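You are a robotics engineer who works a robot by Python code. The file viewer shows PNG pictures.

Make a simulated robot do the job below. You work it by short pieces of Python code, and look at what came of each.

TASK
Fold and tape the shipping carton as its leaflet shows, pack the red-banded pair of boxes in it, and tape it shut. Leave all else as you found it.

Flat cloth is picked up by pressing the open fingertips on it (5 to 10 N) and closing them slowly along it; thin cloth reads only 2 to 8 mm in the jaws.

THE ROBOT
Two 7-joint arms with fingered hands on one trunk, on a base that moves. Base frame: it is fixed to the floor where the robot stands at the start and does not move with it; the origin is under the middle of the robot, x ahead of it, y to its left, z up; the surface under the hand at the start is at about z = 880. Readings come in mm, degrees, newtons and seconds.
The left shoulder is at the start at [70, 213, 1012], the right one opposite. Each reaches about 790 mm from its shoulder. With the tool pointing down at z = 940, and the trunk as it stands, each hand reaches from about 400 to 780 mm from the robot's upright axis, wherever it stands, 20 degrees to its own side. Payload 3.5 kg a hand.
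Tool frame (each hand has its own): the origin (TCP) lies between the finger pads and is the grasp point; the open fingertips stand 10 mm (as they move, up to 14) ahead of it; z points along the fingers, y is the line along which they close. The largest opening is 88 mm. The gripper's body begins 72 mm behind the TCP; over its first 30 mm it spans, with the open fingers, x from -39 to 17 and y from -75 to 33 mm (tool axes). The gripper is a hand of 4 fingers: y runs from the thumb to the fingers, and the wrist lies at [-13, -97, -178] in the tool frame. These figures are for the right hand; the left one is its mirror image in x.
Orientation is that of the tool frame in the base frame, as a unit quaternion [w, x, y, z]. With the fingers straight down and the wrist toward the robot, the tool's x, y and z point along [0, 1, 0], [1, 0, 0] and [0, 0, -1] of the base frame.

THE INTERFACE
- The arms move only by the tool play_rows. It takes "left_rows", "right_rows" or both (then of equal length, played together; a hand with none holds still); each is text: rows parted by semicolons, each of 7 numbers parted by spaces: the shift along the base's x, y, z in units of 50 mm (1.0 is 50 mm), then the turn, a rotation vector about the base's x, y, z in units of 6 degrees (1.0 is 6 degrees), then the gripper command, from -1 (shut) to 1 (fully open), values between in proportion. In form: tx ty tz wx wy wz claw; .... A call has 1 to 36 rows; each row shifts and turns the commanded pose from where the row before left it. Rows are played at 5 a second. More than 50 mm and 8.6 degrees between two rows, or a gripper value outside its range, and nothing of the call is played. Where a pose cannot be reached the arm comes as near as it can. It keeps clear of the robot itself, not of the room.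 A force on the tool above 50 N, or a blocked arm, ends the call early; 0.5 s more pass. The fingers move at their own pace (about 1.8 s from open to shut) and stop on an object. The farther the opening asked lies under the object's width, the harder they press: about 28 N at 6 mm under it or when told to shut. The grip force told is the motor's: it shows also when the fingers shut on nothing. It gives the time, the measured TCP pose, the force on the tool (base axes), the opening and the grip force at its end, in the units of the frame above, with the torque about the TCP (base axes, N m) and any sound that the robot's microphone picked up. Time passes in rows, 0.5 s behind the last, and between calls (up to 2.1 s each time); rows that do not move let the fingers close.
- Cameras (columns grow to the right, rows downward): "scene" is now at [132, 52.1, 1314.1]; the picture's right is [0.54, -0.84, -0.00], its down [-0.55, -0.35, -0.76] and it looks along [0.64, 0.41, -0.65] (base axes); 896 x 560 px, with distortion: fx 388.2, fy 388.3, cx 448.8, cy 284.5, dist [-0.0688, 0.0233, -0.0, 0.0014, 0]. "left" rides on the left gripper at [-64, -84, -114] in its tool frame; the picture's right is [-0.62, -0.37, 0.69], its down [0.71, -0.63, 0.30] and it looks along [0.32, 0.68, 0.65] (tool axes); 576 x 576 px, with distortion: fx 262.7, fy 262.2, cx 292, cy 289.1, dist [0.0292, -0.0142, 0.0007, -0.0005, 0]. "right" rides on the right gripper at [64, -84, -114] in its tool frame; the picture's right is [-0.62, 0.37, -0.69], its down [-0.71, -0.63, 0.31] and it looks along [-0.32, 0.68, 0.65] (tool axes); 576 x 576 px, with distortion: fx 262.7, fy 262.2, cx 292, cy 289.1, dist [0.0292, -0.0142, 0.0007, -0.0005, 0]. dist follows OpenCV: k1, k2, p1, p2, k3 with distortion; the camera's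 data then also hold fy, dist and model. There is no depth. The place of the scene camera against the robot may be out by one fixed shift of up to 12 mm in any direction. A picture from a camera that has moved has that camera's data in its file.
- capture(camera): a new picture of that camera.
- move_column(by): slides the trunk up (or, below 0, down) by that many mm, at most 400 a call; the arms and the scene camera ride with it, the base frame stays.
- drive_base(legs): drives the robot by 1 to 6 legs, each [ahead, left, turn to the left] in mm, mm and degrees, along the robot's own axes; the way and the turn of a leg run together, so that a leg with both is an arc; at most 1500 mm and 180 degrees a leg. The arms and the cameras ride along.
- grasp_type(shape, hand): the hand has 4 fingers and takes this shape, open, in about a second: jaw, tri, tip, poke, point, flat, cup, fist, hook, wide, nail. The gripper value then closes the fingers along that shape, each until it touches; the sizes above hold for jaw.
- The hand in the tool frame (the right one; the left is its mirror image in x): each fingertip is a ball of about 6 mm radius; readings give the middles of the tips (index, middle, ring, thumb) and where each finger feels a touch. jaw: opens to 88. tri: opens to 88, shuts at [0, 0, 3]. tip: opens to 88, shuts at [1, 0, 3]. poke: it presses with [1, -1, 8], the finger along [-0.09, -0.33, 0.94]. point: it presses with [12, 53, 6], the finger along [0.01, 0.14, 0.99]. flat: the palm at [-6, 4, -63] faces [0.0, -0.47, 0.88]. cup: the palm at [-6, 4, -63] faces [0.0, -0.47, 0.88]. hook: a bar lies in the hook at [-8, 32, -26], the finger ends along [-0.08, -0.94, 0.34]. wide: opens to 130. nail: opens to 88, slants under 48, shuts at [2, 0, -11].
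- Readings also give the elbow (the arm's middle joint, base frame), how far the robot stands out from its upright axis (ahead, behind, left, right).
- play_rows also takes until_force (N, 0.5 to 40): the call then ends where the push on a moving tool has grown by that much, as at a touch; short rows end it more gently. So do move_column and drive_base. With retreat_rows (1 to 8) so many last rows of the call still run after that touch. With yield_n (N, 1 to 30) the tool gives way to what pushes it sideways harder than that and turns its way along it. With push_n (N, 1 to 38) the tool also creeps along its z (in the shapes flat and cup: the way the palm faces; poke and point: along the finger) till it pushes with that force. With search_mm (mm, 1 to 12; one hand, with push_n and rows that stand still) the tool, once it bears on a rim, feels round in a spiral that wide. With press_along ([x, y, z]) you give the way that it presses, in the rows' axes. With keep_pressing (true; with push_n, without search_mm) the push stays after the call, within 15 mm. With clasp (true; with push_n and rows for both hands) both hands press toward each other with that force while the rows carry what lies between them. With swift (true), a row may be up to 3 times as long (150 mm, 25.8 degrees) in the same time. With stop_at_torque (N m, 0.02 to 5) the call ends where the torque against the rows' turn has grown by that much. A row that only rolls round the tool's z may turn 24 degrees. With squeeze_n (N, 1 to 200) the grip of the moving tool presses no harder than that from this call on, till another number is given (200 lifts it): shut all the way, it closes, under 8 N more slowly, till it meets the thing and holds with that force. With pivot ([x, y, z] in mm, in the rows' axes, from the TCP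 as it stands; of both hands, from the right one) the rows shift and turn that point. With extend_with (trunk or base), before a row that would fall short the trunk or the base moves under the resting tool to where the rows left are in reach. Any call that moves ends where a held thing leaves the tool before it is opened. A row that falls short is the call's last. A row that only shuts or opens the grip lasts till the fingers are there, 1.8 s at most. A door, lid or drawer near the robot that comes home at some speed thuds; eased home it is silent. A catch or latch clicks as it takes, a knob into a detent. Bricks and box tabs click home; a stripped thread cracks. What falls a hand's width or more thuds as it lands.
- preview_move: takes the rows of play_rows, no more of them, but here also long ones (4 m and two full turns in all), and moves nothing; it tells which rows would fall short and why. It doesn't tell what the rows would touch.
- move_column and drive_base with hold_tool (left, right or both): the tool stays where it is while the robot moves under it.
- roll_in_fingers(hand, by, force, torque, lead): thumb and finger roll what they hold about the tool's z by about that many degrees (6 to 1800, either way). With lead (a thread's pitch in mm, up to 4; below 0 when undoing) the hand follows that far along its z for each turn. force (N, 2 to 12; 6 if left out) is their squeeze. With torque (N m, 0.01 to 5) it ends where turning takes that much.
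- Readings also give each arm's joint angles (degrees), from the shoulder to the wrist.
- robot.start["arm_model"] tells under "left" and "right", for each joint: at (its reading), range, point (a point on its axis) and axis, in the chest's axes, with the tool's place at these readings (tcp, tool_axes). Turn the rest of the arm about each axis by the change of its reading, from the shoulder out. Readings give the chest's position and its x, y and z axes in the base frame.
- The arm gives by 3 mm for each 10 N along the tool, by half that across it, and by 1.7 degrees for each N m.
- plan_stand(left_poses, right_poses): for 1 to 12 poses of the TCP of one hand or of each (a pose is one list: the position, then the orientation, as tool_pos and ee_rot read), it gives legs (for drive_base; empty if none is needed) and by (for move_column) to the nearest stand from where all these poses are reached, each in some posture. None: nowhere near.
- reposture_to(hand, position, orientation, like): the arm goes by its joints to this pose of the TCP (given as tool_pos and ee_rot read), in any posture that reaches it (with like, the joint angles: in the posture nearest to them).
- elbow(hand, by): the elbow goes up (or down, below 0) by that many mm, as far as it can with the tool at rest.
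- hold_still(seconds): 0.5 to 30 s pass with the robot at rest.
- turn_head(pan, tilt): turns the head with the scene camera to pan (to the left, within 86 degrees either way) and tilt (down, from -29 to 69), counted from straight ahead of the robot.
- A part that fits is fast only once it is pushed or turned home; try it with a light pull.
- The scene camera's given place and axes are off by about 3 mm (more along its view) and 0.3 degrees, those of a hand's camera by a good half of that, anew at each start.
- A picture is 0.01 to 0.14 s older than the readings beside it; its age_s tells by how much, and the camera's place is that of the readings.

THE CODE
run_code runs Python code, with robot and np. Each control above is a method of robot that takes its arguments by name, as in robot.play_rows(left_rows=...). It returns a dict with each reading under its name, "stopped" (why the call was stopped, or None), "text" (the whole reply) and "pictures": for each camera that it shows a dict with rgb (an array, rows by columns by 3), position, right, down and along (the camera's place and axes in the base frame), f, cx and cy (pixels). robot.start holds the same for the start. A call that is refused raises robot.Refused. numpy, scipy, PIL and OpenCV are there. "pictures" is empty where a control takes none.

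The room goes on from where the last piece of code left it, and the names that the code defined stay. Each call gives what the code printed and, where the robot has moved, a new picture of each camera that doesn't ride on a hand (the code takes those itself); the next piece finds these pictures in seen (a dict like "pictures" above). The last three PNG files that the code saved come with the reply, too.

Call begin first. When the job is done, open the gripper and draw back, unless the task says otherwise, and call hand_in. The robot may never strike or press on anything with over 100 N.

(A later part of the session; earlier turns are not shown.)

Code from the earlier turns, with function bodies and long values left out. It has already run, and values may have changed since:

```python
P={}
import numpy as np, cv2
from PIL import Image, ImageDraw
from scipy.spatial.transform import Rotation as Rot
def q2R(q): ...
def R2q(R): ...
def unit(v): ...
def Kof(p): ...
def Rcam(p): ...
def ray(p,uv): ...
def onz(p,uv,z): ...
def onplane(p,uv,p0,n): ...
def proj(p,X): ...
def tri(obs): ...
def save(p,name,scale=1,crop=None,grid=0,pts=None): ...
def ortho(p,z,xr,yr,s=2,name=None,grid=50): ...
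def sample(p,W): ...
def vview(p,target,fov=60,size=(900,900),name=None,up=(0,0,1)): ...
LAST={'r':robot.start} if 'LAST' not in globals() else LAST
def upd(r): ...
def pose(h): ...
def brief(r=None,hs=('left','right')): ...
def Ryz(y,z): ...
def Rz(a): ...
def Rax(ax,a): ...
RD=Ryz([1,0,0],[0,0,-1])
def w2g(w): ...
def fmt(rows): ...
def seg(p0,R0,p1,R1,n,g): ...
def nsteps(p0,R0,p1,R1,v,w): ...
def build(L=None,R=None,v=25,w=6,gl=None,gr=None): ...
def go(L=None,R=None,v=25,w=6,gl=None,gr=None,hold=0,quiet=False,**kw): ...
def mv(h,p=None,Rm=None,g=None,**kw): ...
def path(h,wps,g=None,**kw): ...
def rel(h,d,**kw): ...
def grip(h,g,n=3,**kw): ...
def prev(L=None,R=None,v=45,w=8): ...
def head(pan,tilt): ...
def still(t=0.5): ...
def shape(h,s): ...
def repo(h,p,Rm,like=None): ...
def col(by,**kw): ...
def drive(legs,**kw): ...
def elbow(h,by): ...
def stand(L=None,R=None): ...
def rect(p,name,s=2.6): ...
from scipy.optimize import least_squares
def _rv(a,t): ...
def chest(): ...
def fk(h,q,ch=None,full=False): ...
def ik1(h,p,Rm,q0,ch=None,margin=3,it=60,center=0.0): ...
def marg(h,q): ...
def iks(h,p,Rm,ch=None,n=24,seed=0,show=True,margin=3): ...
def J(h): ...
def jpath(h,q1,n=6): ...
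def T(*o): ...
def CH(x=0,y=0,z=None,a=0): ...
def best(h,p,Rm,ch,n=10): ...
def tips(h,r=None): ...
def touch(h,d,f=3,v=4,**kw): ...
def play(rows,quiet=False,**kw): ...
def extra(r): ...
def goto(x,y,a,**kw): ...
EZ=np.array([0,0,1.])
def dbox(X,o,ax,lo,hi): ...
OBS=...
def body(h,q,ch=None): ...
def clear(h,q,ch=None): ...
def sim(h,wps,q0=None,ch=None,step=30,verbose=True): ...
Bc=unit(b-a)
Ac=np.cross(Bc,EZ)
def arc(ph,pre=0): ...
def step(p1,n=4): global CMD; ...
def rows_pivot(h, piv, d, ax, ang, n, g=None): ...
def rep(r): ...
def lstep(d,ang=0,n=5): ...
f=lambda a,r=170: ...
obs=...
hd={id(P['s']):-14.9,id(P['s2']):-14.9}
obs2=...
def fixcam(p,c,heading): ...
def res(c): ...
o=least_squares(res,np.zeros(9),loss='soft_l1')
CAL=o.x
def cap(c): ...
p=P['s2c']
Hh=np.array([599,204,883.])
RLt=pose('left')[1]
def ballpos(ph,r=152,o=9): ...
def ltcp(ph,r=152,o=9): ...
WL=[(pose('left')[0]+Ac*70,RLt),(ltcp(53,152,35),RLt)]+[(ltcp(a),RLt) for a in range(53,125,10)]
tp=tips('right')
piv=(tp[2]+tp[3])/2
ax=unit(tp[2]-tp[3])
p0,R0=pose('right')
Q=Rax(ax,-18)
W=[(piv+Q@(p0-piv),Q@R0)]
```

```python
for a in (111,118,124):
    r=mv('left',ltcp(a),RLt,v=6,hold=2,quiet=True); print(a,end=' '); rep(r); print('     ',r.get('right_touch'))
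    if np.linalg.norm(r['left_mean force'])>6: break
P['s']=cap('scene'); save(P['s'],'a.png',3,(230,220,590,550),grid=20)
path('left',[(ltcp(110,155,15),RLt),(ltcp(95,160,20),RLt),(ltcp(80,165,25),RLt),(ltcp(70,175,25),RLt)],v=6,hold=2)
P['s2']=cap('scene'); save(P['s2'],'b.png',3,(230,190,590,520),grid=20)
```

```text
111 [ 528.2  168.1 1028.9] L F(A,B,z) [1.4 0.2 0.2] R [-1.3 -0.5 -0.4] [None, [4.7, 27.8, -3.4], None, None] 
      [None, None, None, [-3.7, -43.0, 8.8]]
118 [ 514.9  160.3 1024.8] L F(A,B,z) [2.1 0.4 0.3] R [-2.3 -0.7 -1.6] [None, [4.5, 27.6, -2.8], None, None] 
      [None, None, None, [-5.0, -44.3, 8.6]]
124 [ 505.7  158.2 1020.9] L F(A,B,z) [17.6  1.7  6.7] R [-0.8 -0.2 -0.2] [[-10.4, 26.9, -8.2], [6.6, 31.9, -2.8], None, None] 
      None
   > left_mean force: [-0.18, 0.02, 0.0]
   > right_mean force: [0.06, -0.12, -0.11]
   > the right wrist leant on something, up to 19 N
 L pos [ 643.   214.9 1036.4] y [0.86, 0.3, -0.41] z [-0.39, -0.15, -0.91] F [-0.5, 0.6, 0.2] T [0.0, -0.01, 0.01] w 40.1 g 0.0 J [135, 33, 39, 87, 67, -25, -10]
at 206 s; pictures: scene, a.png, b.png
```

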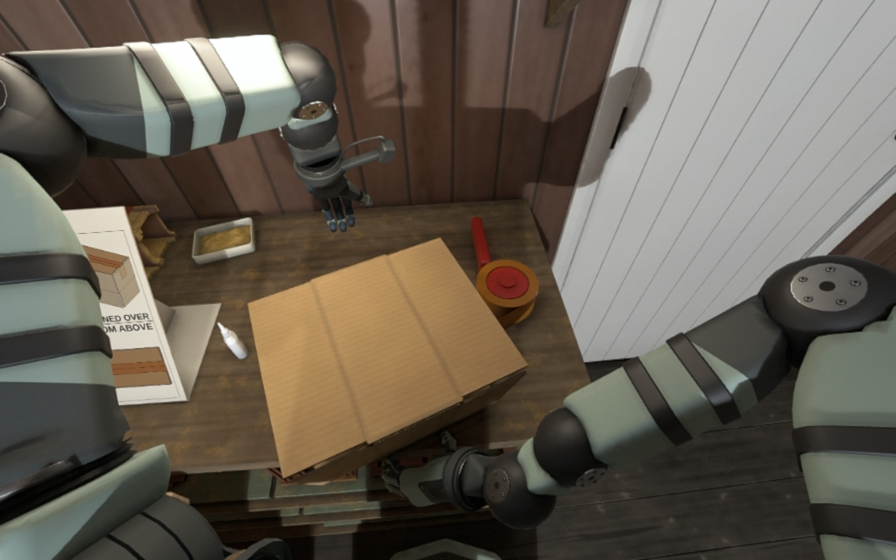

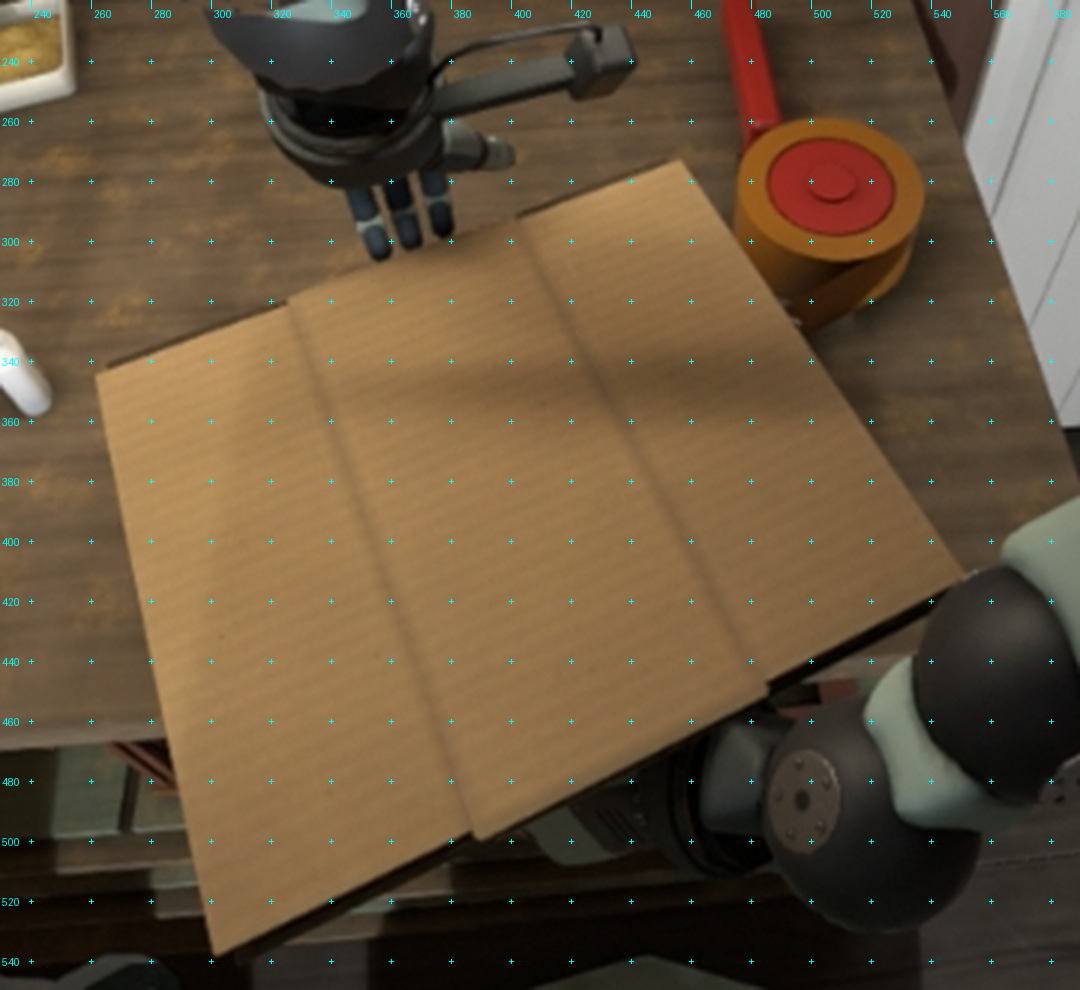

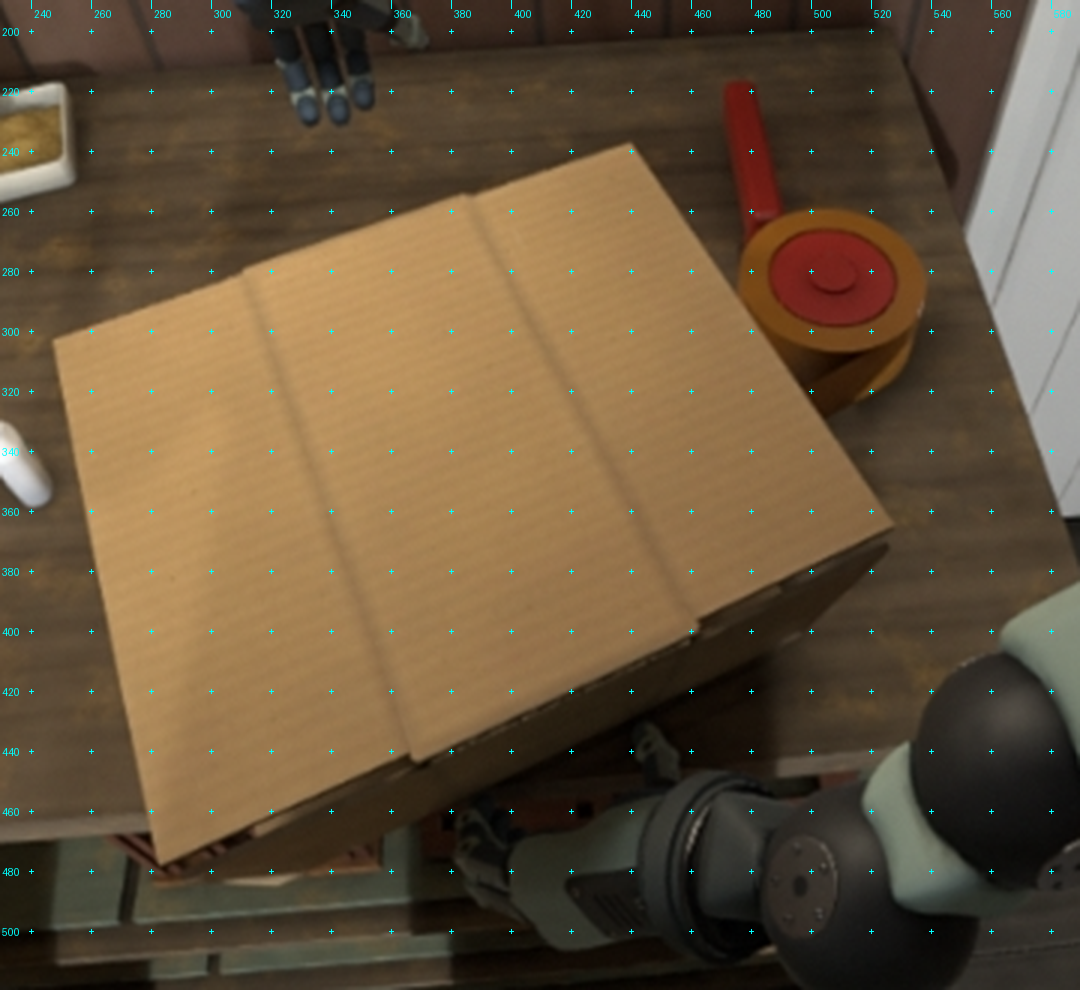

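```python
p=P['s2']
bl=onz(p,(321,485),883); print('bottom near left',bl)
for z in (1046,1052,1058):
    a,b,c,d=[onz(p,uv,z) for uv in [(310.7,279.3),(386.5,253.7),(463,401),(367.5,444)]]
    e,g,h_,i_=[onz(p,uv,z) for uv in [(247.3,302.7),(440.5,237),(527.3,364.3),(283,477.7)]]
    A_=unit(b-c+a-d)
    print(z,a,b,c,d,'H',round(np.linalg.norm(a-b),1),round(np.linalg.norm(c-d),1),'L',round(np.linalg.norm(b-c),1),'tot',round(np.linalg.norm(e-g),1),'head',round(np.degrees(np.arctan2(A_[1],A_[0])),1),'shear',(i_-bl)@A_)
P['n7']=cap('right'); P['f8']=cap('left')
save(P['f8'],'a.png',1.6,grid=50)
```

```text
bottom near left [323.9 232.2 883. ]
1046 [ 544.7  251.1 1046. ] [ 593.9  152.7 1046. ] [ 373.9   47.1 1046. ] [ 327.4  143.2 1046. ] H 110.0 106.7 L 244.1 tot 279.6 head 26.0 shear -32.2564129647653
1052 [ 539.5  248.2 1052. ] [ 587.9  151.3 1052. ] [ 371.3   47.3 1052. ] [ 325.5  141.9 1052. ] H 108.3 105.1 L 240.3 tot 275.3 head 26.0 shear -34.56800803816227
1058 [ 534.3  245.3 1058. ] [ 582.   149.9 1058. ] [ 368.7   47.5 1058. ] [ 323.6  140.7 1058. ] H 106.6 103.5 L 236.6 tot 271.1 head 26.0 shear -36.87960311155922
at 206 s; pictures: a.png
```

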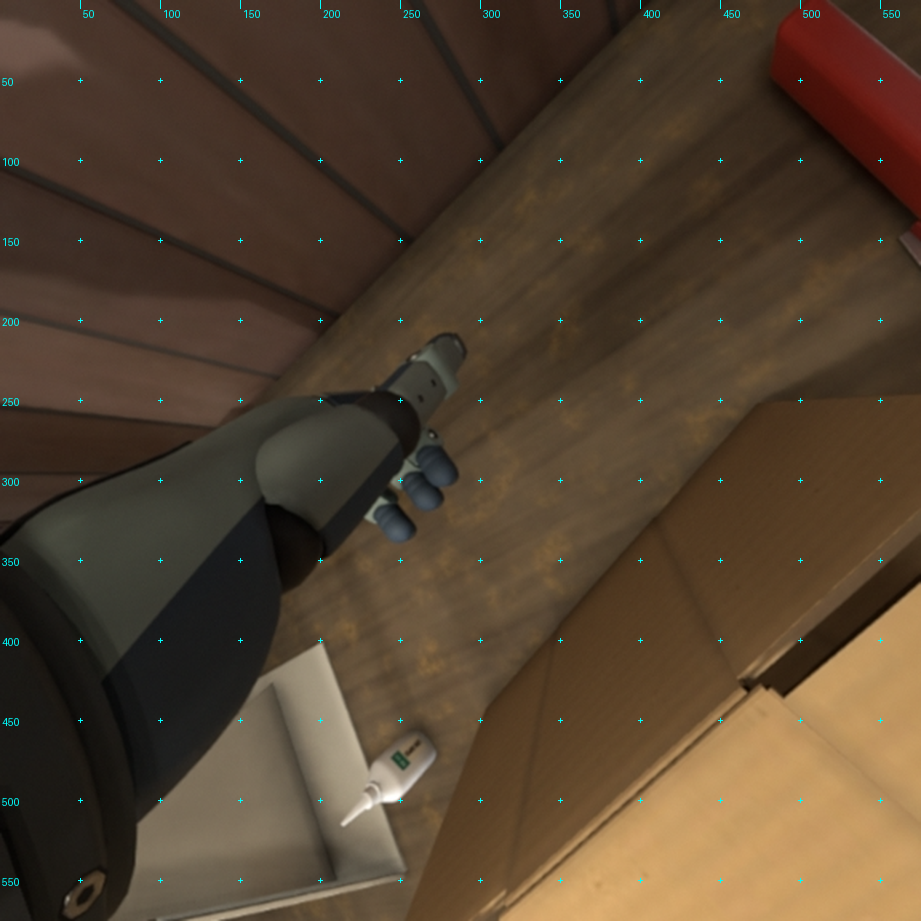

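```python
A=Rz(26)@np.array([1.,0,0]); B=np.cross(EZ,A)
p0,R0=pose('right')
W=[(p0-A*15-B*30+EZ*15,R0),((370,-80,960),Rax([0,1,0],-25)@Rz(90)@RD),((430,-150,1030),Rz(40)@RD)]
sim('right',W); prev(R=W)
# tipping path for the left hand
TOPC=np.array([456.,147,1050.5])   # centre of the top panel (mid thickness)
def tip_path(beta,along,endc,n=6,depth=25):
    g0=TOPC+B*(138-depth)+A*along; R0=Ryz(EZ,-B*np.cos(np.radians(beta))+A*np.sin(np.radians(beta)))
    piv=TOPC-B*138; piv[2]=880
    out=[]
    Qe=Rax(A,90); ce=piv+Qe@(np.array([TOPC[0],TOPC[1],966])-piv); sh=np.array([endc[0]-ce[0],endc[1]-ce[1],0])
    for t in np.linspace(0,1,n+1):
        Q=Rax(A,90*t); out.append((piv+Q@(g0-piv)+sh*t,Q@R0))
    return out
for ch in [CH(66,70,1172,-15),CH(0,40,1172,-15),CH(-40,40,1172,0),CH(0,40,1250,-15),CH(-40,40,1250,-15)]:
  for beta in (0,25,45):
    W=tip_path(beta,20,(570,180)); s=iks('left',*W[0],ch,n=6,show=False)
    print(ch[0],beta,end=' ')
    if not s: print('none'); continue
    print(np.round(s[0]).astype(int).tolist(),end=''); sim('left',W[1:],s[0],ch,step=45)
```

```text
sim right: err 10 margin 2 q [98, 56, 105, 129, 69, -4, -67] elb [ 199. -421. 1204.] {}
right hand would fall short: row 5, 7 (row 5: joint 4 at its end (1 is at the shoulder); short by 19.0 mm and 5.0 degrees; another posture of the arm reaches the last pose; with extend_with the robot looks for a place from which the rows are in reach)
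right fingertips at the last pose, as now bent (base frame): [[457.0, -120.0, 1025.0], [466.0, -131.0, 1026.0], [475.0, -142.0, 1029.0], [400.0, -174.0, 1026.0]]
[  66.   70. 1172.] 0 [-25, 10, -126, 123, 60, -59, -137] sim left: err 0 margin 8 q [-42, 136, -124, 94, 48, -31, -76] elb [ 394.  396. 1332.] {'shelf': -1, 'bench2': -15}
[  66.   70. 1172.] 25 [112, 123, 1, 135, -59, -47, -131] sim left: err 155 margin 2 q [-1, 145, 145, 138, -41, 2, -102] elb [ 261.  426. 1404.] {}
[  66.   70. 1172.] 45 none
[   0.   40. 1172.] 0 [136, 122, 10, 110, -46, -61, -94] sim left: err 0 margin 15 q [121, 40, 77, 65, 69, -31, -102] elb [ 370.  333. 1293.] {'shelf': -11, 'bench2': 60}
[   0.   40. 1172.] 25 [124, 121, 6, 124, -57, -41, -118] sim left: err 0 margin 6 q [115, 48, 92, 91, 71, 1, -102] elb [ 363.  368. 1266.] {'shelf': 10, 'bench2': 66}
[   0.   40. 1172.] 45 [129, 127, -7, 134, -62, -30, -142] sim left: err 157 margin 2 q [-3, 145, 145, 132, -40, 9, -116] elb [ 202.  394. 1403.] {}
[ -40.   40. 1172.] 0 none
[ -40.   40. 1172.] 25 [34, 69, 96, 110, -70, -26, -111] sim left: err 0 margin 22 q [116, 17, 79, 58, 55, -15, -110] elb [ 292.  309. 1295.] {'shelf': 23, 'bench2': 54}
[ -40.   40. 1172.] 45 [21, 63, 106, 120, -73, -14, -137] sim left: err 0 margin 11 q [110, 24, 88, 80, 54, 15, -116] elb [ 291.  347. 1269.] {'bench2': 69}
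[   0.   40. 1250.] 0 [148, 132, 1, 96, -38, -72, -101] sim left: err 0 margin 26 q [113, 46, 76, 76, 58, -25, -98] elb [ 374.  357. 1333.] {'shelf': -12}
[   0.   40. 1250.] 25 [139, 129, -10, 109, -58, -51, -117] sim left: err 0 margin 9 q [107, 52, 88, 98, 61, 8, -101] elb [ 365.  384. 1310.] {'shelf': 4}
[   0.   40. 1250.] 45 [140, 134, -18, 117, -65, -39, -137] sim left: err 10 margin 2 q [87, 53, 111, 110, 68, 36, -110] elb [ 371.  385. 1251.] {'shelf': 49}
[ -40.   40. 1250.] 0 [158, 132, -1, 90, -31, -72, -103] sim left: err 0 margin 18 q [118, 36, 57, 63, 44, -38, -95] elb [ 342.  318. 1355.] {'shelf': -5}
[ -40.   40. 1250.] 25 [148, 130, -11, 104, -54, -48, -115] sim left: err 0 margin 17 q [113, 47, 74, 87, 52, 1, -104] elb [ 331.  362. 1332.] {'shelf': 10}
[ -40.   40. 1250.] 45 [148, 134, -19, 112, -62, -35, -135] sim left: err 0 margin 7 q [117, 48, 65, 102, 43, 24, -106] elb [ 324.  371. 1340.] {'shelf': 60}
at 206 s; pictures: scene
```

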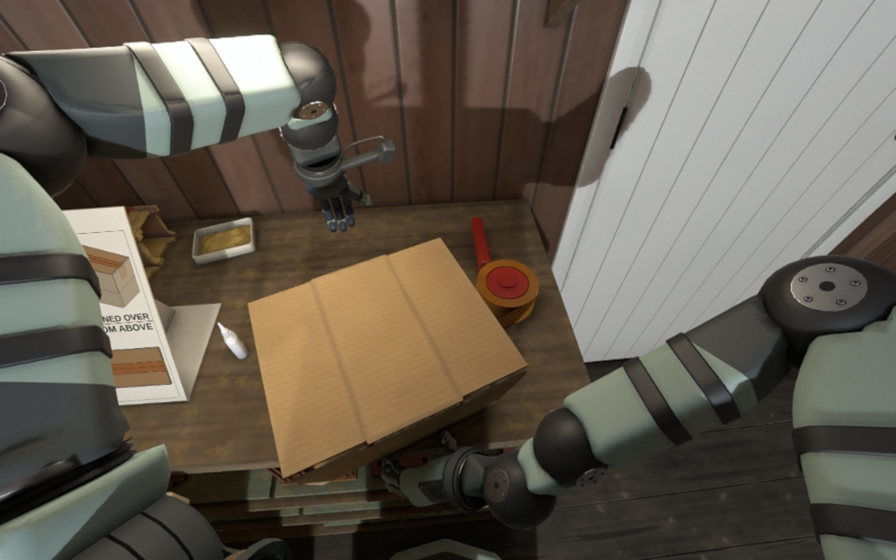

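```python
W=[((640,230,1100),RLt),((600,300,1100),Rz(15)@RD)]
sim('left',W); path('left',W,v=20)
shape('left','jaw')
goto(-40,40,-15)
p0,R0=pose('right')
W=[(p0+np.array([-10,-60,60]),R0),((300,-130,1030),Rax([0,1,0],-25)@Rz(80)@RD),((400,-170,1050),Rz(20)@RD)]
sim('right',W); prev(R=W); brief()
```

```text
sim left: err 0 margin 4 q [166, 48, 28, 119, 68, -2, -8] elb [ 316.  443. 1364.] {'shelf': -6}
   > the left forearm leant on something, up to 13 N
   > stops so far: 1
   > stopped in row 6 (left hand): the arm was blocked; the commanded pose is now the measured one
 L pos [ 638.5  236.3 1097.4] y [0.87, 0.3, -0.39] z [-0.36, -0.15, -0.92] F [-0.1, -0.8, -0.1] T [0.02, -0.01, 0.02] w 40.1 g 0.0 J [145, 32, 35, 86, 70, -32, -14]
  STOPPED: stopped in row 6 (left hand): the arm was blocked; the commanded pose is now the measured one
   > stops so far: 2
   > stopped in leg 1: the robot was blocked (the scanner: something stands in an arm's way); the commanded pose is now the measured one
base [66.6, 69.8, -14.9] stopped in leg 1: the robot was blocked (the scanner: something stands in an arm's way); the commanded pose is now the measured one
 sim right: err 61 margin 2 q [105, 58, 108, 141, 79, 0, -38] elb [ 182. -425. 1225.] {}
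right hand would fall short: row 2, 3, 4, 5, 6, 7, 8, 9 (row 2: joint 4 at its end (1 is at the shoulder); short by 10.0 mm and 0.0 degrees; another posture of the arm reaches the last pose; with extend_with the robot looks for a place from which the rows are in reach)
right fingertips at the last pose, as now bent (base frame): [[435.0, -152.0, 1045.0], [440.0, -165.0, 1046.0], [445.0, -178.0, 1049.0], [363.0, -183.0, 1046.0]]
 L pos [ 638.4  236.3 1097.3] y [0.87, 0.3, -0.39] z [-0.36, -0.15, -0.92] F [0.0, -0.5, -0.6] T [0.01, -0.01, -0.02] w 80.7 g 0.1 J [145, 32, 35, 86, 70, -32, -14]
 R pos [366.5  99.5 882. ] y [-0.49, 0.81, -0.32] z [0.74, 0.19, -0.64] F [-0.4, -0.1, -0.2] T [0.02, 0.02, 0.02] w 66.8 g 0.0 J [103, 4, 53, 133, 12, 38, -148]
  STOPPED: stopped in leg 1: the robot was blocked (the scanner: something stands in an arm's way); the commanded pose is now the measured one
at 211 s; pictures: scene
```

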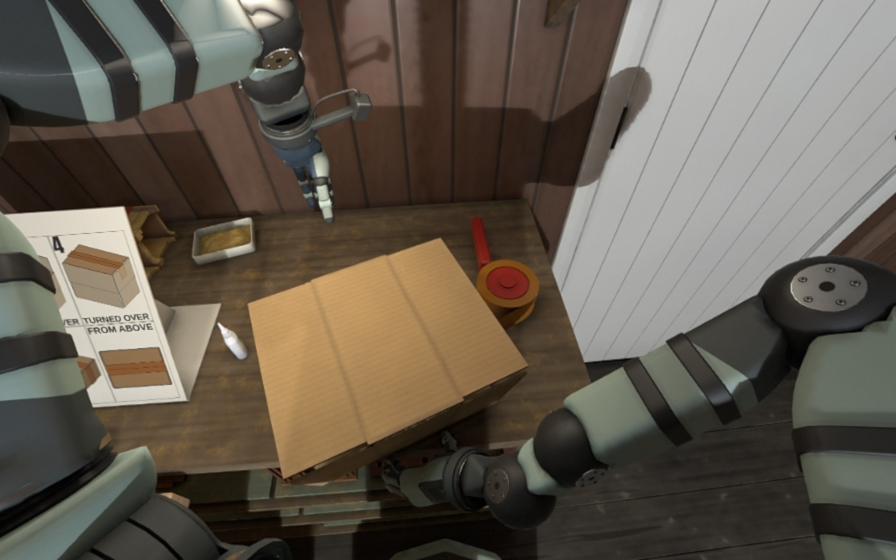

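```python
print(clear('left',J('left'))); X,r_=body('left',J('left')); print(np.c_[X,r_,dbox(X,*OBS['shelf'])-r_])
MINC={'shelf':22,'leaflet':20,'leafbase':5,'table':5,'wall':15,'bottle':15,'bench2':15}
_go0=go
def go(L=None,R=None,check=True,**kw):
    if isinstance(L,tuple): L=[L]
    if isinstance(R,tuple): R=[R]
    if check:
        for h,W in (('left',L),('right',R)):
            if W is None: continue
            c0=clear(h,J(h)); q,me,mm,mc=sim(h,W,verbose=False)
            bad={k:round(v) for k,v in mc.items() if v<MINC[k] and v<c0[k]-3}
            if bad: raise RuntimeError(f'{h} clearance {bad}')
            if me>12: raise RuntimeError(f'{h} model IK error {me:.0f}')
    return _go0(L=L,R=R,**kw)
_repo0=repo
def repo(h,p,Rm,like,extra_obs=None):
    q0=J(h); c0=clear(h,q0)
    for t in np.linspace(0,1,12):
        bad={k:round(v) for k,v in clear(h,q0+(np.array(like)-q0)*t).items() if v<MINC[k]+10 and v<c0[k]-3}
        if bad: raise RuntimeError(f'{h} clearance {bad} at {t}')
    return _repo0(h,p,Rm,like)
rel('left',(0,0,-35),v=8); print(clear('left',J('left')))
P['up']=head(30,0); save(P['up'],'a.png',1.4)
```

```text
{'shelf': -3.017171877726156, 'leaflet': 219.74186671346519, 'leafbase': 352.03331591657854, 'table': 267.3023877518244, 'wall': 220.68367696410155, 'bottle': 231.35823526961292, 'bench2': 336.07608036933203}
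[[ 268.8  296.9 1248.9   58.   222.2]
 [ 328.9  325.2 1308.1   58.   138.5]
 [ 389.   353.5 1367.3   58.    58. ]
 [ 442.5  313.5 1362.    48.    24.4]
 [ 496.   273.5 1356.6   48.    -3. ]
 [ 567.3  220.2 1349.5   48.     2.5]
 [ 612.3  245.1 1298.6   45.    56.4]
 [ 625.2  248.4 1245.2   42.   112.8]
 [ 631.2  247.4 1222.5   40.   137.5]
 [ 624.3  162.6 1244.3   24.   131.7]
 [ 659.5  256.5 1177.3   30.   192.7]]
   > stops so far: 2
 L pos [ 638.3  237.2 1062.3] y [0.87, 0.3, -0.39] z [-0.36, -0.15, -0.92] F [0.3, -0.4, -0.1] T [0.0, 0.05, 0.04] w 80.7 g 0.0 J [142, 34, 35, 90, 66, -27, -11]
{'shelf': 18.673667750139273, 'leaflet': 214.4258988468332, 'leafbase': 327.1812342151846, 'table': 233.67823816633813, 'wall': 223.0250387899279, 'bottle': 207.16020017037607, 'bench2': 331.2384341457502}
at 217 s; pictures: scene, a.png
```

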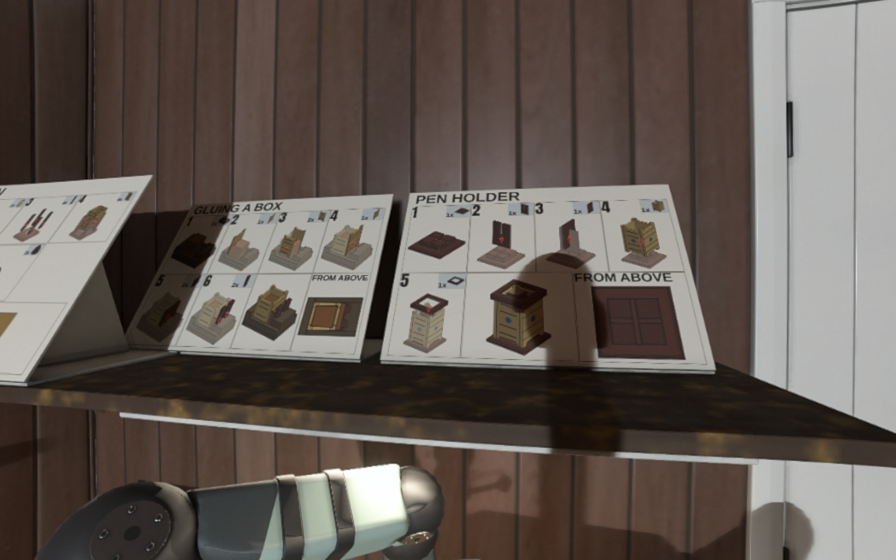

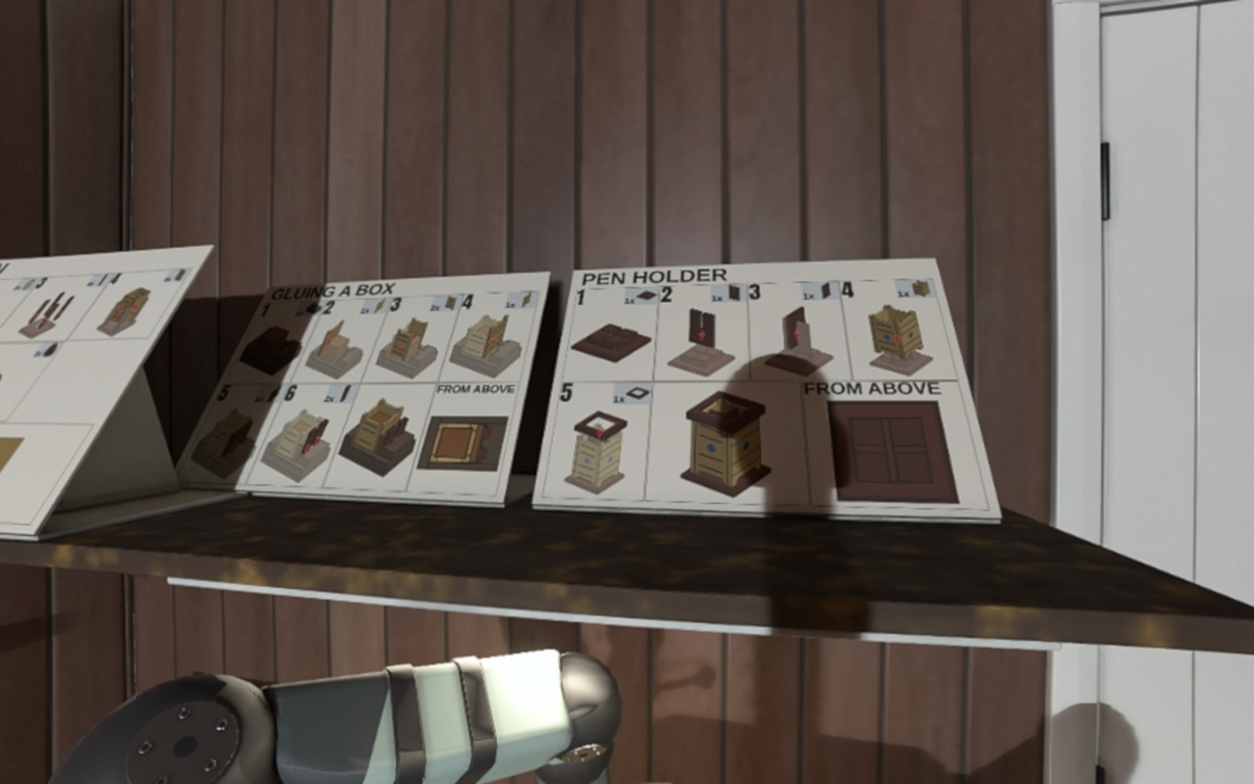

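```python
head(15,50)
Rl=Rax(np.cross(EZ,Rz(10)@[1,0,0]),-25)@Rz(10)@RD
W=[((670,250,1062),Rz(15)@RD),((690,260,1095),Rl)]
sim('left',W); path('left',W,v=15)
p0,R0=pose('right')
R1=Rax(Bc,25)@R0
W=[(p0-A*8-B*30+EZ*12,R0),(p0-B*70+EZ*25,R1),((440,-90,990),Rz(80)@RD),((460,-130,1030),Rz(30)@RD)]
sim('right',W); prev(R=W)
```

```text
sim left: err 0 margin 20 q [150, 43, 30, 118, 56, 32, -5] elb [ 365.  408. 1355.] {'shelf': 22}
   > stops so far: 2
 L pos [ 688.9  258.7 1095.1] y [0.89, 0.16, 0.42] z [0.41, 0.07, -0.91] F [0.5, 0.0, 0.7] T [-0.02, 0.01, -0.03] w 80.7 g 0.1 J [151, 42, 30, 119, 57, 32, -4]
 sim right: err 0 margin 8 q [132, 44, 60, 127, 43, 0, -49] elb [ 205. -379. 1313.] {'table': 67}
every row is in reach
right fingertips at the last pose, as now bent (base frame): [[492.0, -107.0, 1024.0], [499.0, -119.0, 1025.0], [506.0, -131.0, 1028.0], [427.0, -150.0, 1025.0]]
at 224 s; pictures: scene
```

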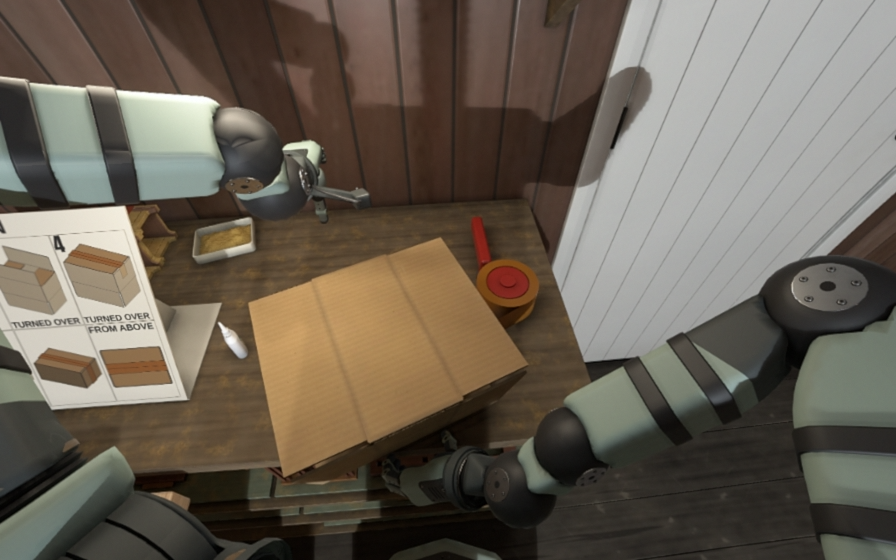

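```python
W=[(p0-A*10-B*25+EZ*10,R0),(p0-A*22-B*60+EZ*30,Rax(Bc,12)@R0)]
sim('right',W); prev(R=W); path('right',W,v=10)
r=goto(-40,40,-15); brief()
```

```text
sim right: err 0 margin 8 q [116, 15, 53, 135, 17, 13, -140] elb [ 325. -273. 1284.] {}
every row is in reach
right fingertips at the last pose, as now bent (base frame): [[352.0, 63.0, 894.0], [359.0, 72.0, 902.0], [365.0, 80.0, 912.0], [397.0, 5.0, 920.0]]
   > stops so far: 2
 R pos [373.6  36.6 912.6] y [-0.55, 0.78, -0.28] z [0.6, 0.14, -0.79] F [-0.4, 0.0, -0.6] T [0.0, -0.03, 0.0] w 66.8 g 0.1 J [116, 15, 52, 135, 16, 13, -140]
   > stops so far: 2
base [-42.2, 41.9, -14.8] None
 L pos [ 580.4  228.2 1094.6] y [0.89, 0.16, 0.42] z [0.41, 0.07, -0.91] F [0.3, -0.4, 0.1] T [0.03, 0.01, 0.02] w 80.7 g 0.0 J [151, 42, 30, 118, 57, 32, -4]
 R pos [264.3   6.4 912.4] y [-0.55, 0.78, -0.29] z [0.6, 0.14, -0.79] F [0.5, 0.2, 0.8] T [0.0, -0.01, 0.0] w 66.8 g 0.1 J [116, 15, 52, 135, 16, 13, -140]
at 230 s; pictures: scene
```

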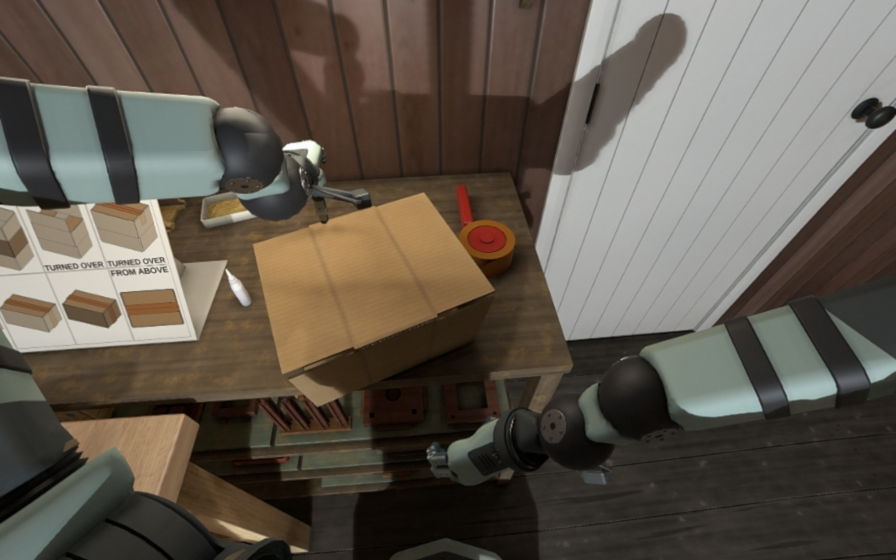

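```python
W=[((270,-100,990),Rax([0,1,0],-20)@Rz(90)@RD),((350,-260,1030),Rz(10)@RD)]
sim('right',W); path('right',W,v=25)
mv('left',(560,160,1120),Rl,quiet=True)
goto(-42,42,0); brief()
def tipW(beta,along,endc,n=6): return tip_path(beta,along,endc,n)
for beta in (30,40):
    TW=tipW(beta,20,(570,180)); p0,R0=TW[0]; pre=p0-R0[:,2]*75
    mid=TW[3]
    W=[((480,270,1150),TW[-1][1]),((400,330,1130),mid[1]),(pre+EZ*10,R0),(pre,R0),(p0,R0)]
    print(beta,p0,pre); q,_,_,_=sim('left',W); print(fk('left',q,full=True)[2][[3,4,5]]); sim('left',TW[1:],q); prev(L=W)
```

```text
sim right: err 0 margin 3 q [136, 56, 56, 127, 53, 3, -45] elb [  47. -442. 1292.] {}
   > stops so far: 2
 R pos [ 350.4 -261.7 1028.3] y [0.99, 0.17, 0.0] z [0.0, -0.0, -1.0] F [-1.0, -0.6, -1.2] T [0.01, 0.0, -0.01] w 66.8 g 0.0 J [146, 51, 41, 128, 43, 2, -43]
   > stops so far: 2
base [-47.4, 44.0, -0.3] None
 L pos [ 510.5  310.  1117.7] y [0.82, 0.38, 0.42] z [0.38, 0.18, -0.91] F [-0.7, 0.1, 0.2] T [0.01, -0.04, 0.02] w 80.7 g 0.0 J [150, 29, 37, 119, 65, 25, 12]
 R pos [ 413.3 -152.6 1027.5] y [0.91, 0.42, 0.0] z [0.0, -0.0, -1.0] F [-0.3, -0.6, -0.3] T [0.0, 0.0, -0.01] w 66.8 g 0.1 J [146, 51, 41, 128, 43, 2, -43]
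30 [ 424.4  257.3 1050.5] [ 362.3  299.3 1050.5]
 sim left: err 0 margin 2 q [168, 131, -15, 117, -26, -32, -130] elb [ 13. 469. 971.] {'table': 55, 'bench2': 13}
[[ 13.5 469.  970.7]
 [214.7 378.2 936.2]
 [284.1 367.1 953.5]]
 sim left: err 40 margin 2 q [135, 10, 35, 73, 15, -23, -78] elb [ 253.  284. 1361.] {'shelf': 55, 'bench2': 39}
every row is in reach
left fingertips at the last pose, as now bent (base frame): [[424.0, 252.0, 1101.0], [432.0, 263.0, 1101.0], [438.0, 277.0, 1102.0], [426.0, 257.0, 1001.0]]
40 [ 424.4  257.3 1050.5] [ 355.9  287.8 1050.5]
 sim left: err 0 margin 3 q [167, 133, -19, 121, -33, -25, -139] elb [  7. 461. 963.] {'table': 69, 'bench2': 22}
[[  7.1 461.  962.9]
 [198.6 350.1 932.1]
 [267.2 341.1 953.5]]
 sim left: err 39 margin 2 q [137, 10, 34, 81, 16, -9, -81] elb [ 244.  284. 1372.] {'bench2': 30}
every row is in reach
left fingertips at the last pose, as now bent (base frame): [[425.0, 252.0, 1101.0], [432.0, 265.0, 1101.0], [435.0, 279.0, 1102.0], [426.0, 257.0, 1001.0]]
at 242 s; pictures: scene
```

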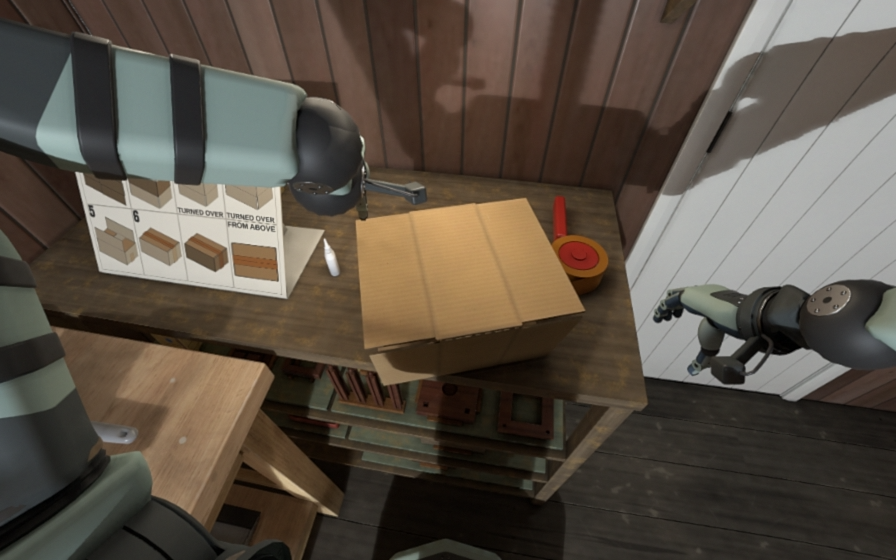

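```python
p=cap('scene'); P['s']=p
e,g,h_,i_=[onz(p,uv,1052) for uv in [(356,221),(526,198.5),(583,311),(363.5,347)]]; print(e,g,h_,i_, onz(p,(387,386),883))
nw=A*np.cos(np.radians(11))+EZ*np.sin(np.radians(11))
Rg=Ryz(nw,B)
edge=np.array([h_[0],h_[1],1000])+A*8
W=[((430,-170,1020),Ryz(A,B*0.7-EZ*0.7)),(edge-B*70,Rg)]
print(edge); sim('right',W); prev(R=W)
path('right',W,g=w2g(50),v=20)
P['r']=cap('right'); save(P['r'],'a.png',1.6,grid=50)
```

```text
[ 495.8  321.9 1052. ] [ 619.2   77.3 1052. ] [ 411.   -22.4 1052. ] [ 291.7  221.8 1052. ] [323.5 227.1 883. ]
[ 418.2  -18.9 1000. ]
 sim right: err 0 margin 20 q [69, 53, 74, 81, -34, -52, -13] elb [ 210. -392. 1093.] {'table': 66}
every row is in reach
right fingertips at the last pose, as now bent (base frame): [[481.0, -60.0, 1015.0], [484.0, -60.0, 1001.0], [488.0, -61.0, 987.0], [414.0, -94.0, 995.0]]
   > stops so far: 2
 R pos [ 451.9  -80.2 1002.2] y [0.88, 0.43, 0.19] z [-0.43, 0.9, -0.0] F [0.7, -0.8, 0.4] T [0.02, 0.02, 0.03] w 49.8 g 0.2 J [72, 52, 71, 81, -38, -51, -11]
at 249 s; pictures: scene, a.png
```

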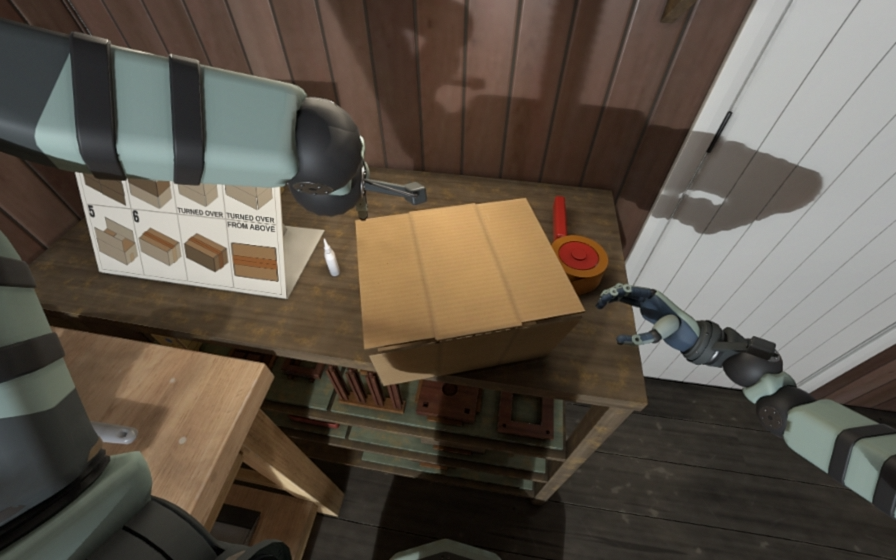

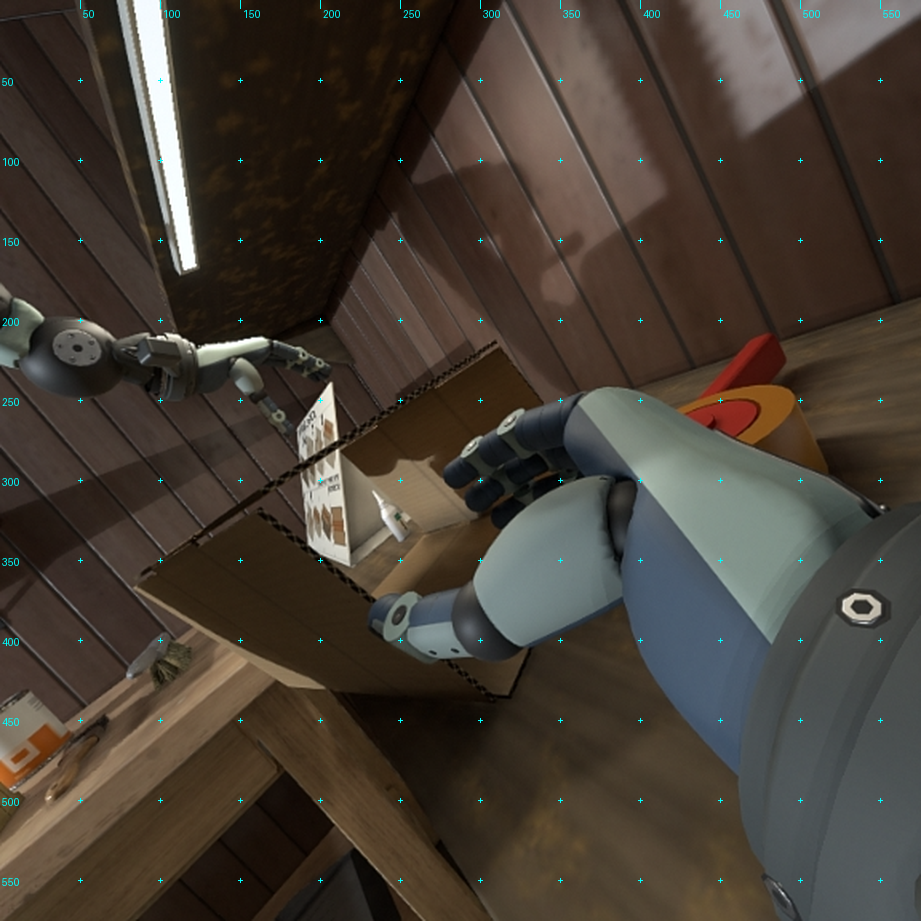

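```python
ps=cap('scene'); pr=P['r']; s=1.6
tL,e1=tri([(ps,(583.5,311)),(pr,(270/s,487/s))]); tW,e2=tri([(ps,(580.5,316)),(pr,(259/s,508/s))]); bW=onz(pr,(494/s,697/s),886)
print(tL,e1,tW,e2,bW, 'far top',tri([(ps,(526,198.5)),(pr,(497/s,343/s))]))
up=unit(tW-bW); print(up@A,up@B,up[2])
e1000=bW+up*(1000-bW[2])/up[2]; print(e1000)
mv('left',(430,400,1150),Rl,quiet=True)
```

```text
[ 413.4  -23.4 1051.9] [1.4, 1.4] [ 405.9  -20.7 1047.9] [0.0, 0.0] [440.4  -3.2 886. ] far top (array([ 620.8,   76.9, 1051.8]), [0.7, 0.7])
-0.23235344690722737 -0.0038207991050234306 0.9726239135475383
[ 416.1  -15.5 1000. ]
at 253 s; pictures: scene
```

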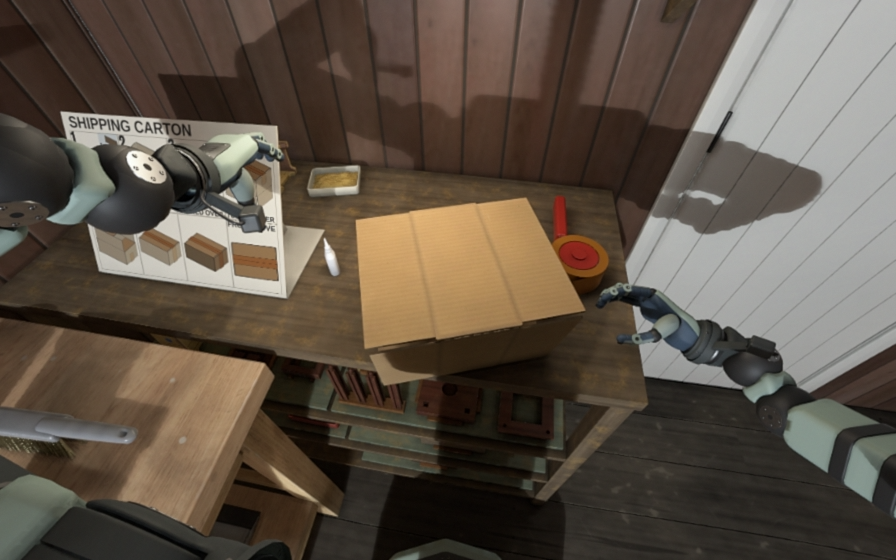

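```python
nw=unit(np.cross(B,up)); print(nw)
Rg=Ryz(nw,B); gp=bW+up*(982-bW[2])/up[2]+B*30
path('right',[(gp-B*80,Rg),(gp,Rg)],v=10,until_force=4)
grip('right',-1,8)
C0=np.array([*((tL[:2]+np.array([495.8,321.9]))/2+A[:2]*18),966]); PV=np.array([323.5,227.1,880])
print('centre',C0,(C0-PV)@B)
endc=np.array([580,200])
Qe=Rax(A,-90); ce=PV+Qe@(C0-PV); SH=np.array([endc[0]-ce[0],endc[1]-ce[1],0]); print(ce,SH@A,SH@B)
G0,RG0=gp,Rg
def tp_(th):
    Q=Rax(A,-th); k=np.clip((np.sin(np.radians(th))-np.sin(np.radians(14)))/(1-np.sin(np.radians(14))),0,1)
    return (PV+Q@(G0-PV)+SH*k+EZ*(-1.5),Q@RG0)
TW=[tp_(a) for a in (7,14,22,30,40,50,60,70,80,90)]
sim('right',TW); prev(R=TW)
path('right',TW[:3],v=10,w=3,hold=2)
P['r']=cap('right'); save(P['r'],'a.png',1.3)
```

```text
[0.9 0.4 0.2]
   > stops so far: 2
 R pos [403.1  11.6 982.2] y [0.87, 0.43, 0.23] z [-0.44, 0.9, -0.0] F [0.3, -0.2, 0.3] T [0.0, 0.02, -0.01] w 49.8 g 0.0 J [70, 47, 66, 94, -36, -36, -25]
   > left_mean force: [-0.01, 0.09, -0.05]
   > right_mean force: [0.28, 0.21, 0.51]
   > right_touch: [[4.7, 1.4, 1.5], [-8.0, -0.2, 3.7], [-23.0, 0.3, 0.5], [0.8, -3.5, 2.1]]
   > stops so far: 2
 R pos [403.5  11.9 982.6] y [0.87, 0.43, 0.23] z [-0.44, 0.9, -0.0] F [0.8, 0.6, 1.9] T [0.06, -0.13, -0.07] w 0.0 g 27.5 J [70, 47, 66, 94, -36, -36, -25]
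centre [470.8 157.2 966. ] -127.41546448398634
[ 377.2  349.  1007.4] 116.96621958134376 -222.7995178061058
 sim right: err 0 margin 20 q [135, -3, 61, 83, 38, -18, -29] elb [ 240. -130. 1370.] {'table': 70}
every row is in reach
right fingertips at the last pose, as now bent (base frame): [[466.0, 168.0, 1104.0], [473.0, 159.0, 1103.0], [482.0, 147.0, 1105.0], [460.0, 160.0, 1104.0]]
   > left_mean force: [-0.1, -0.23, 0.05]
   > right_mean force: [0.27, -0.01, -0.67]
   > right_touch: [[5.3, 0.9, 1.5], [-7.1, -0.8, 2.4], [-22.2, -4.6, -1.4], [0.8, -3.0, 2.2]]
   > stops so far: 2
 R pos [ 417.3   35.4 1058.9] y [0.83, 0.51, 0.21] z [-0.41, 0.83, -0.38] F [-0.3, 0.0, -0.4] T [0.03, 0.01, 0.03] w 0.0 g 28.2 J [99, 49, 62, 107, -11, -23, -28]
at 268 s; pictures: scene, a.png
```

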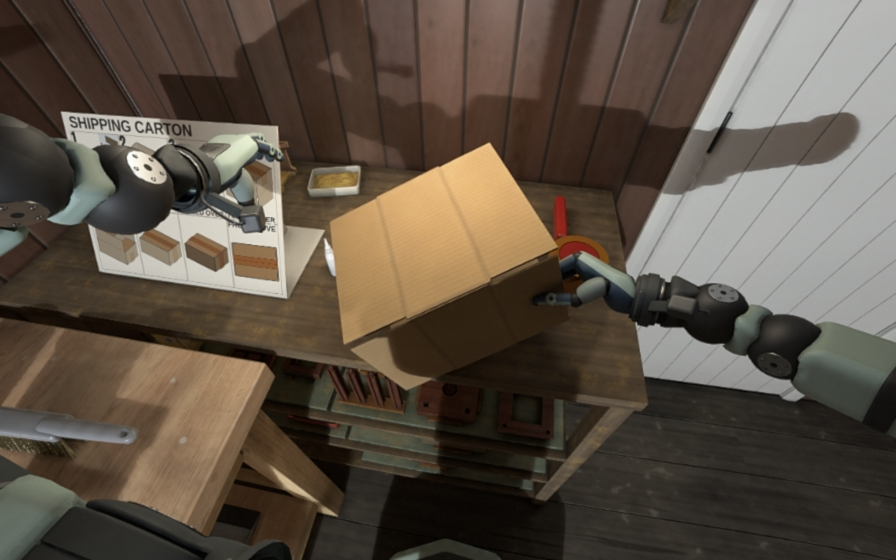

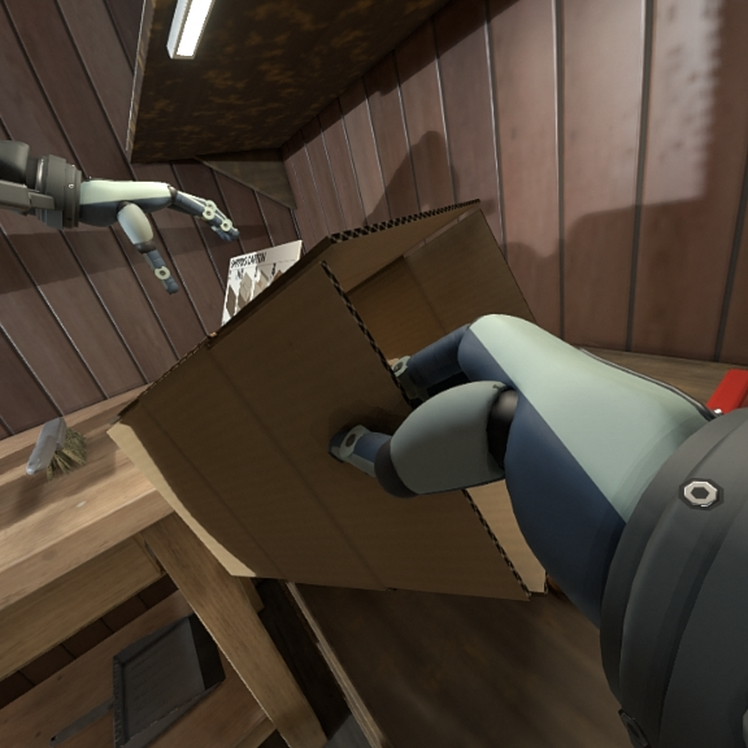

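```python
path('right',TW[3:7],v=10,w=3,hold=2)
P['l']=cap('left'); save(P['l'],'a.png',1.3)
```

```text
> left_mean force: [-0.24, -0.1, -0.09]
   > right_mean force: [-0.77, 0.41, 0.14]
   > right_touch: [[4.9, 0.8, 2.4], [-9.2, -1.1, 3.1], [-24.9, -2.4, -0.3], [-0.2, -3.4, 2.6]]
   > stops so far: 2
 R pos [ 486.1   76.5 1125. ] y [0.78, 0.61, 0.12] z [-0.22, 0.46, -0.86] F [0.3, 0.6, 0.2] T [0.12, 0.07, 0.07] w 0.0 g 28.1 J [126, 26, 60, 92, 18, -24, -29]
at 274 s; pictures: scene, a.png
```

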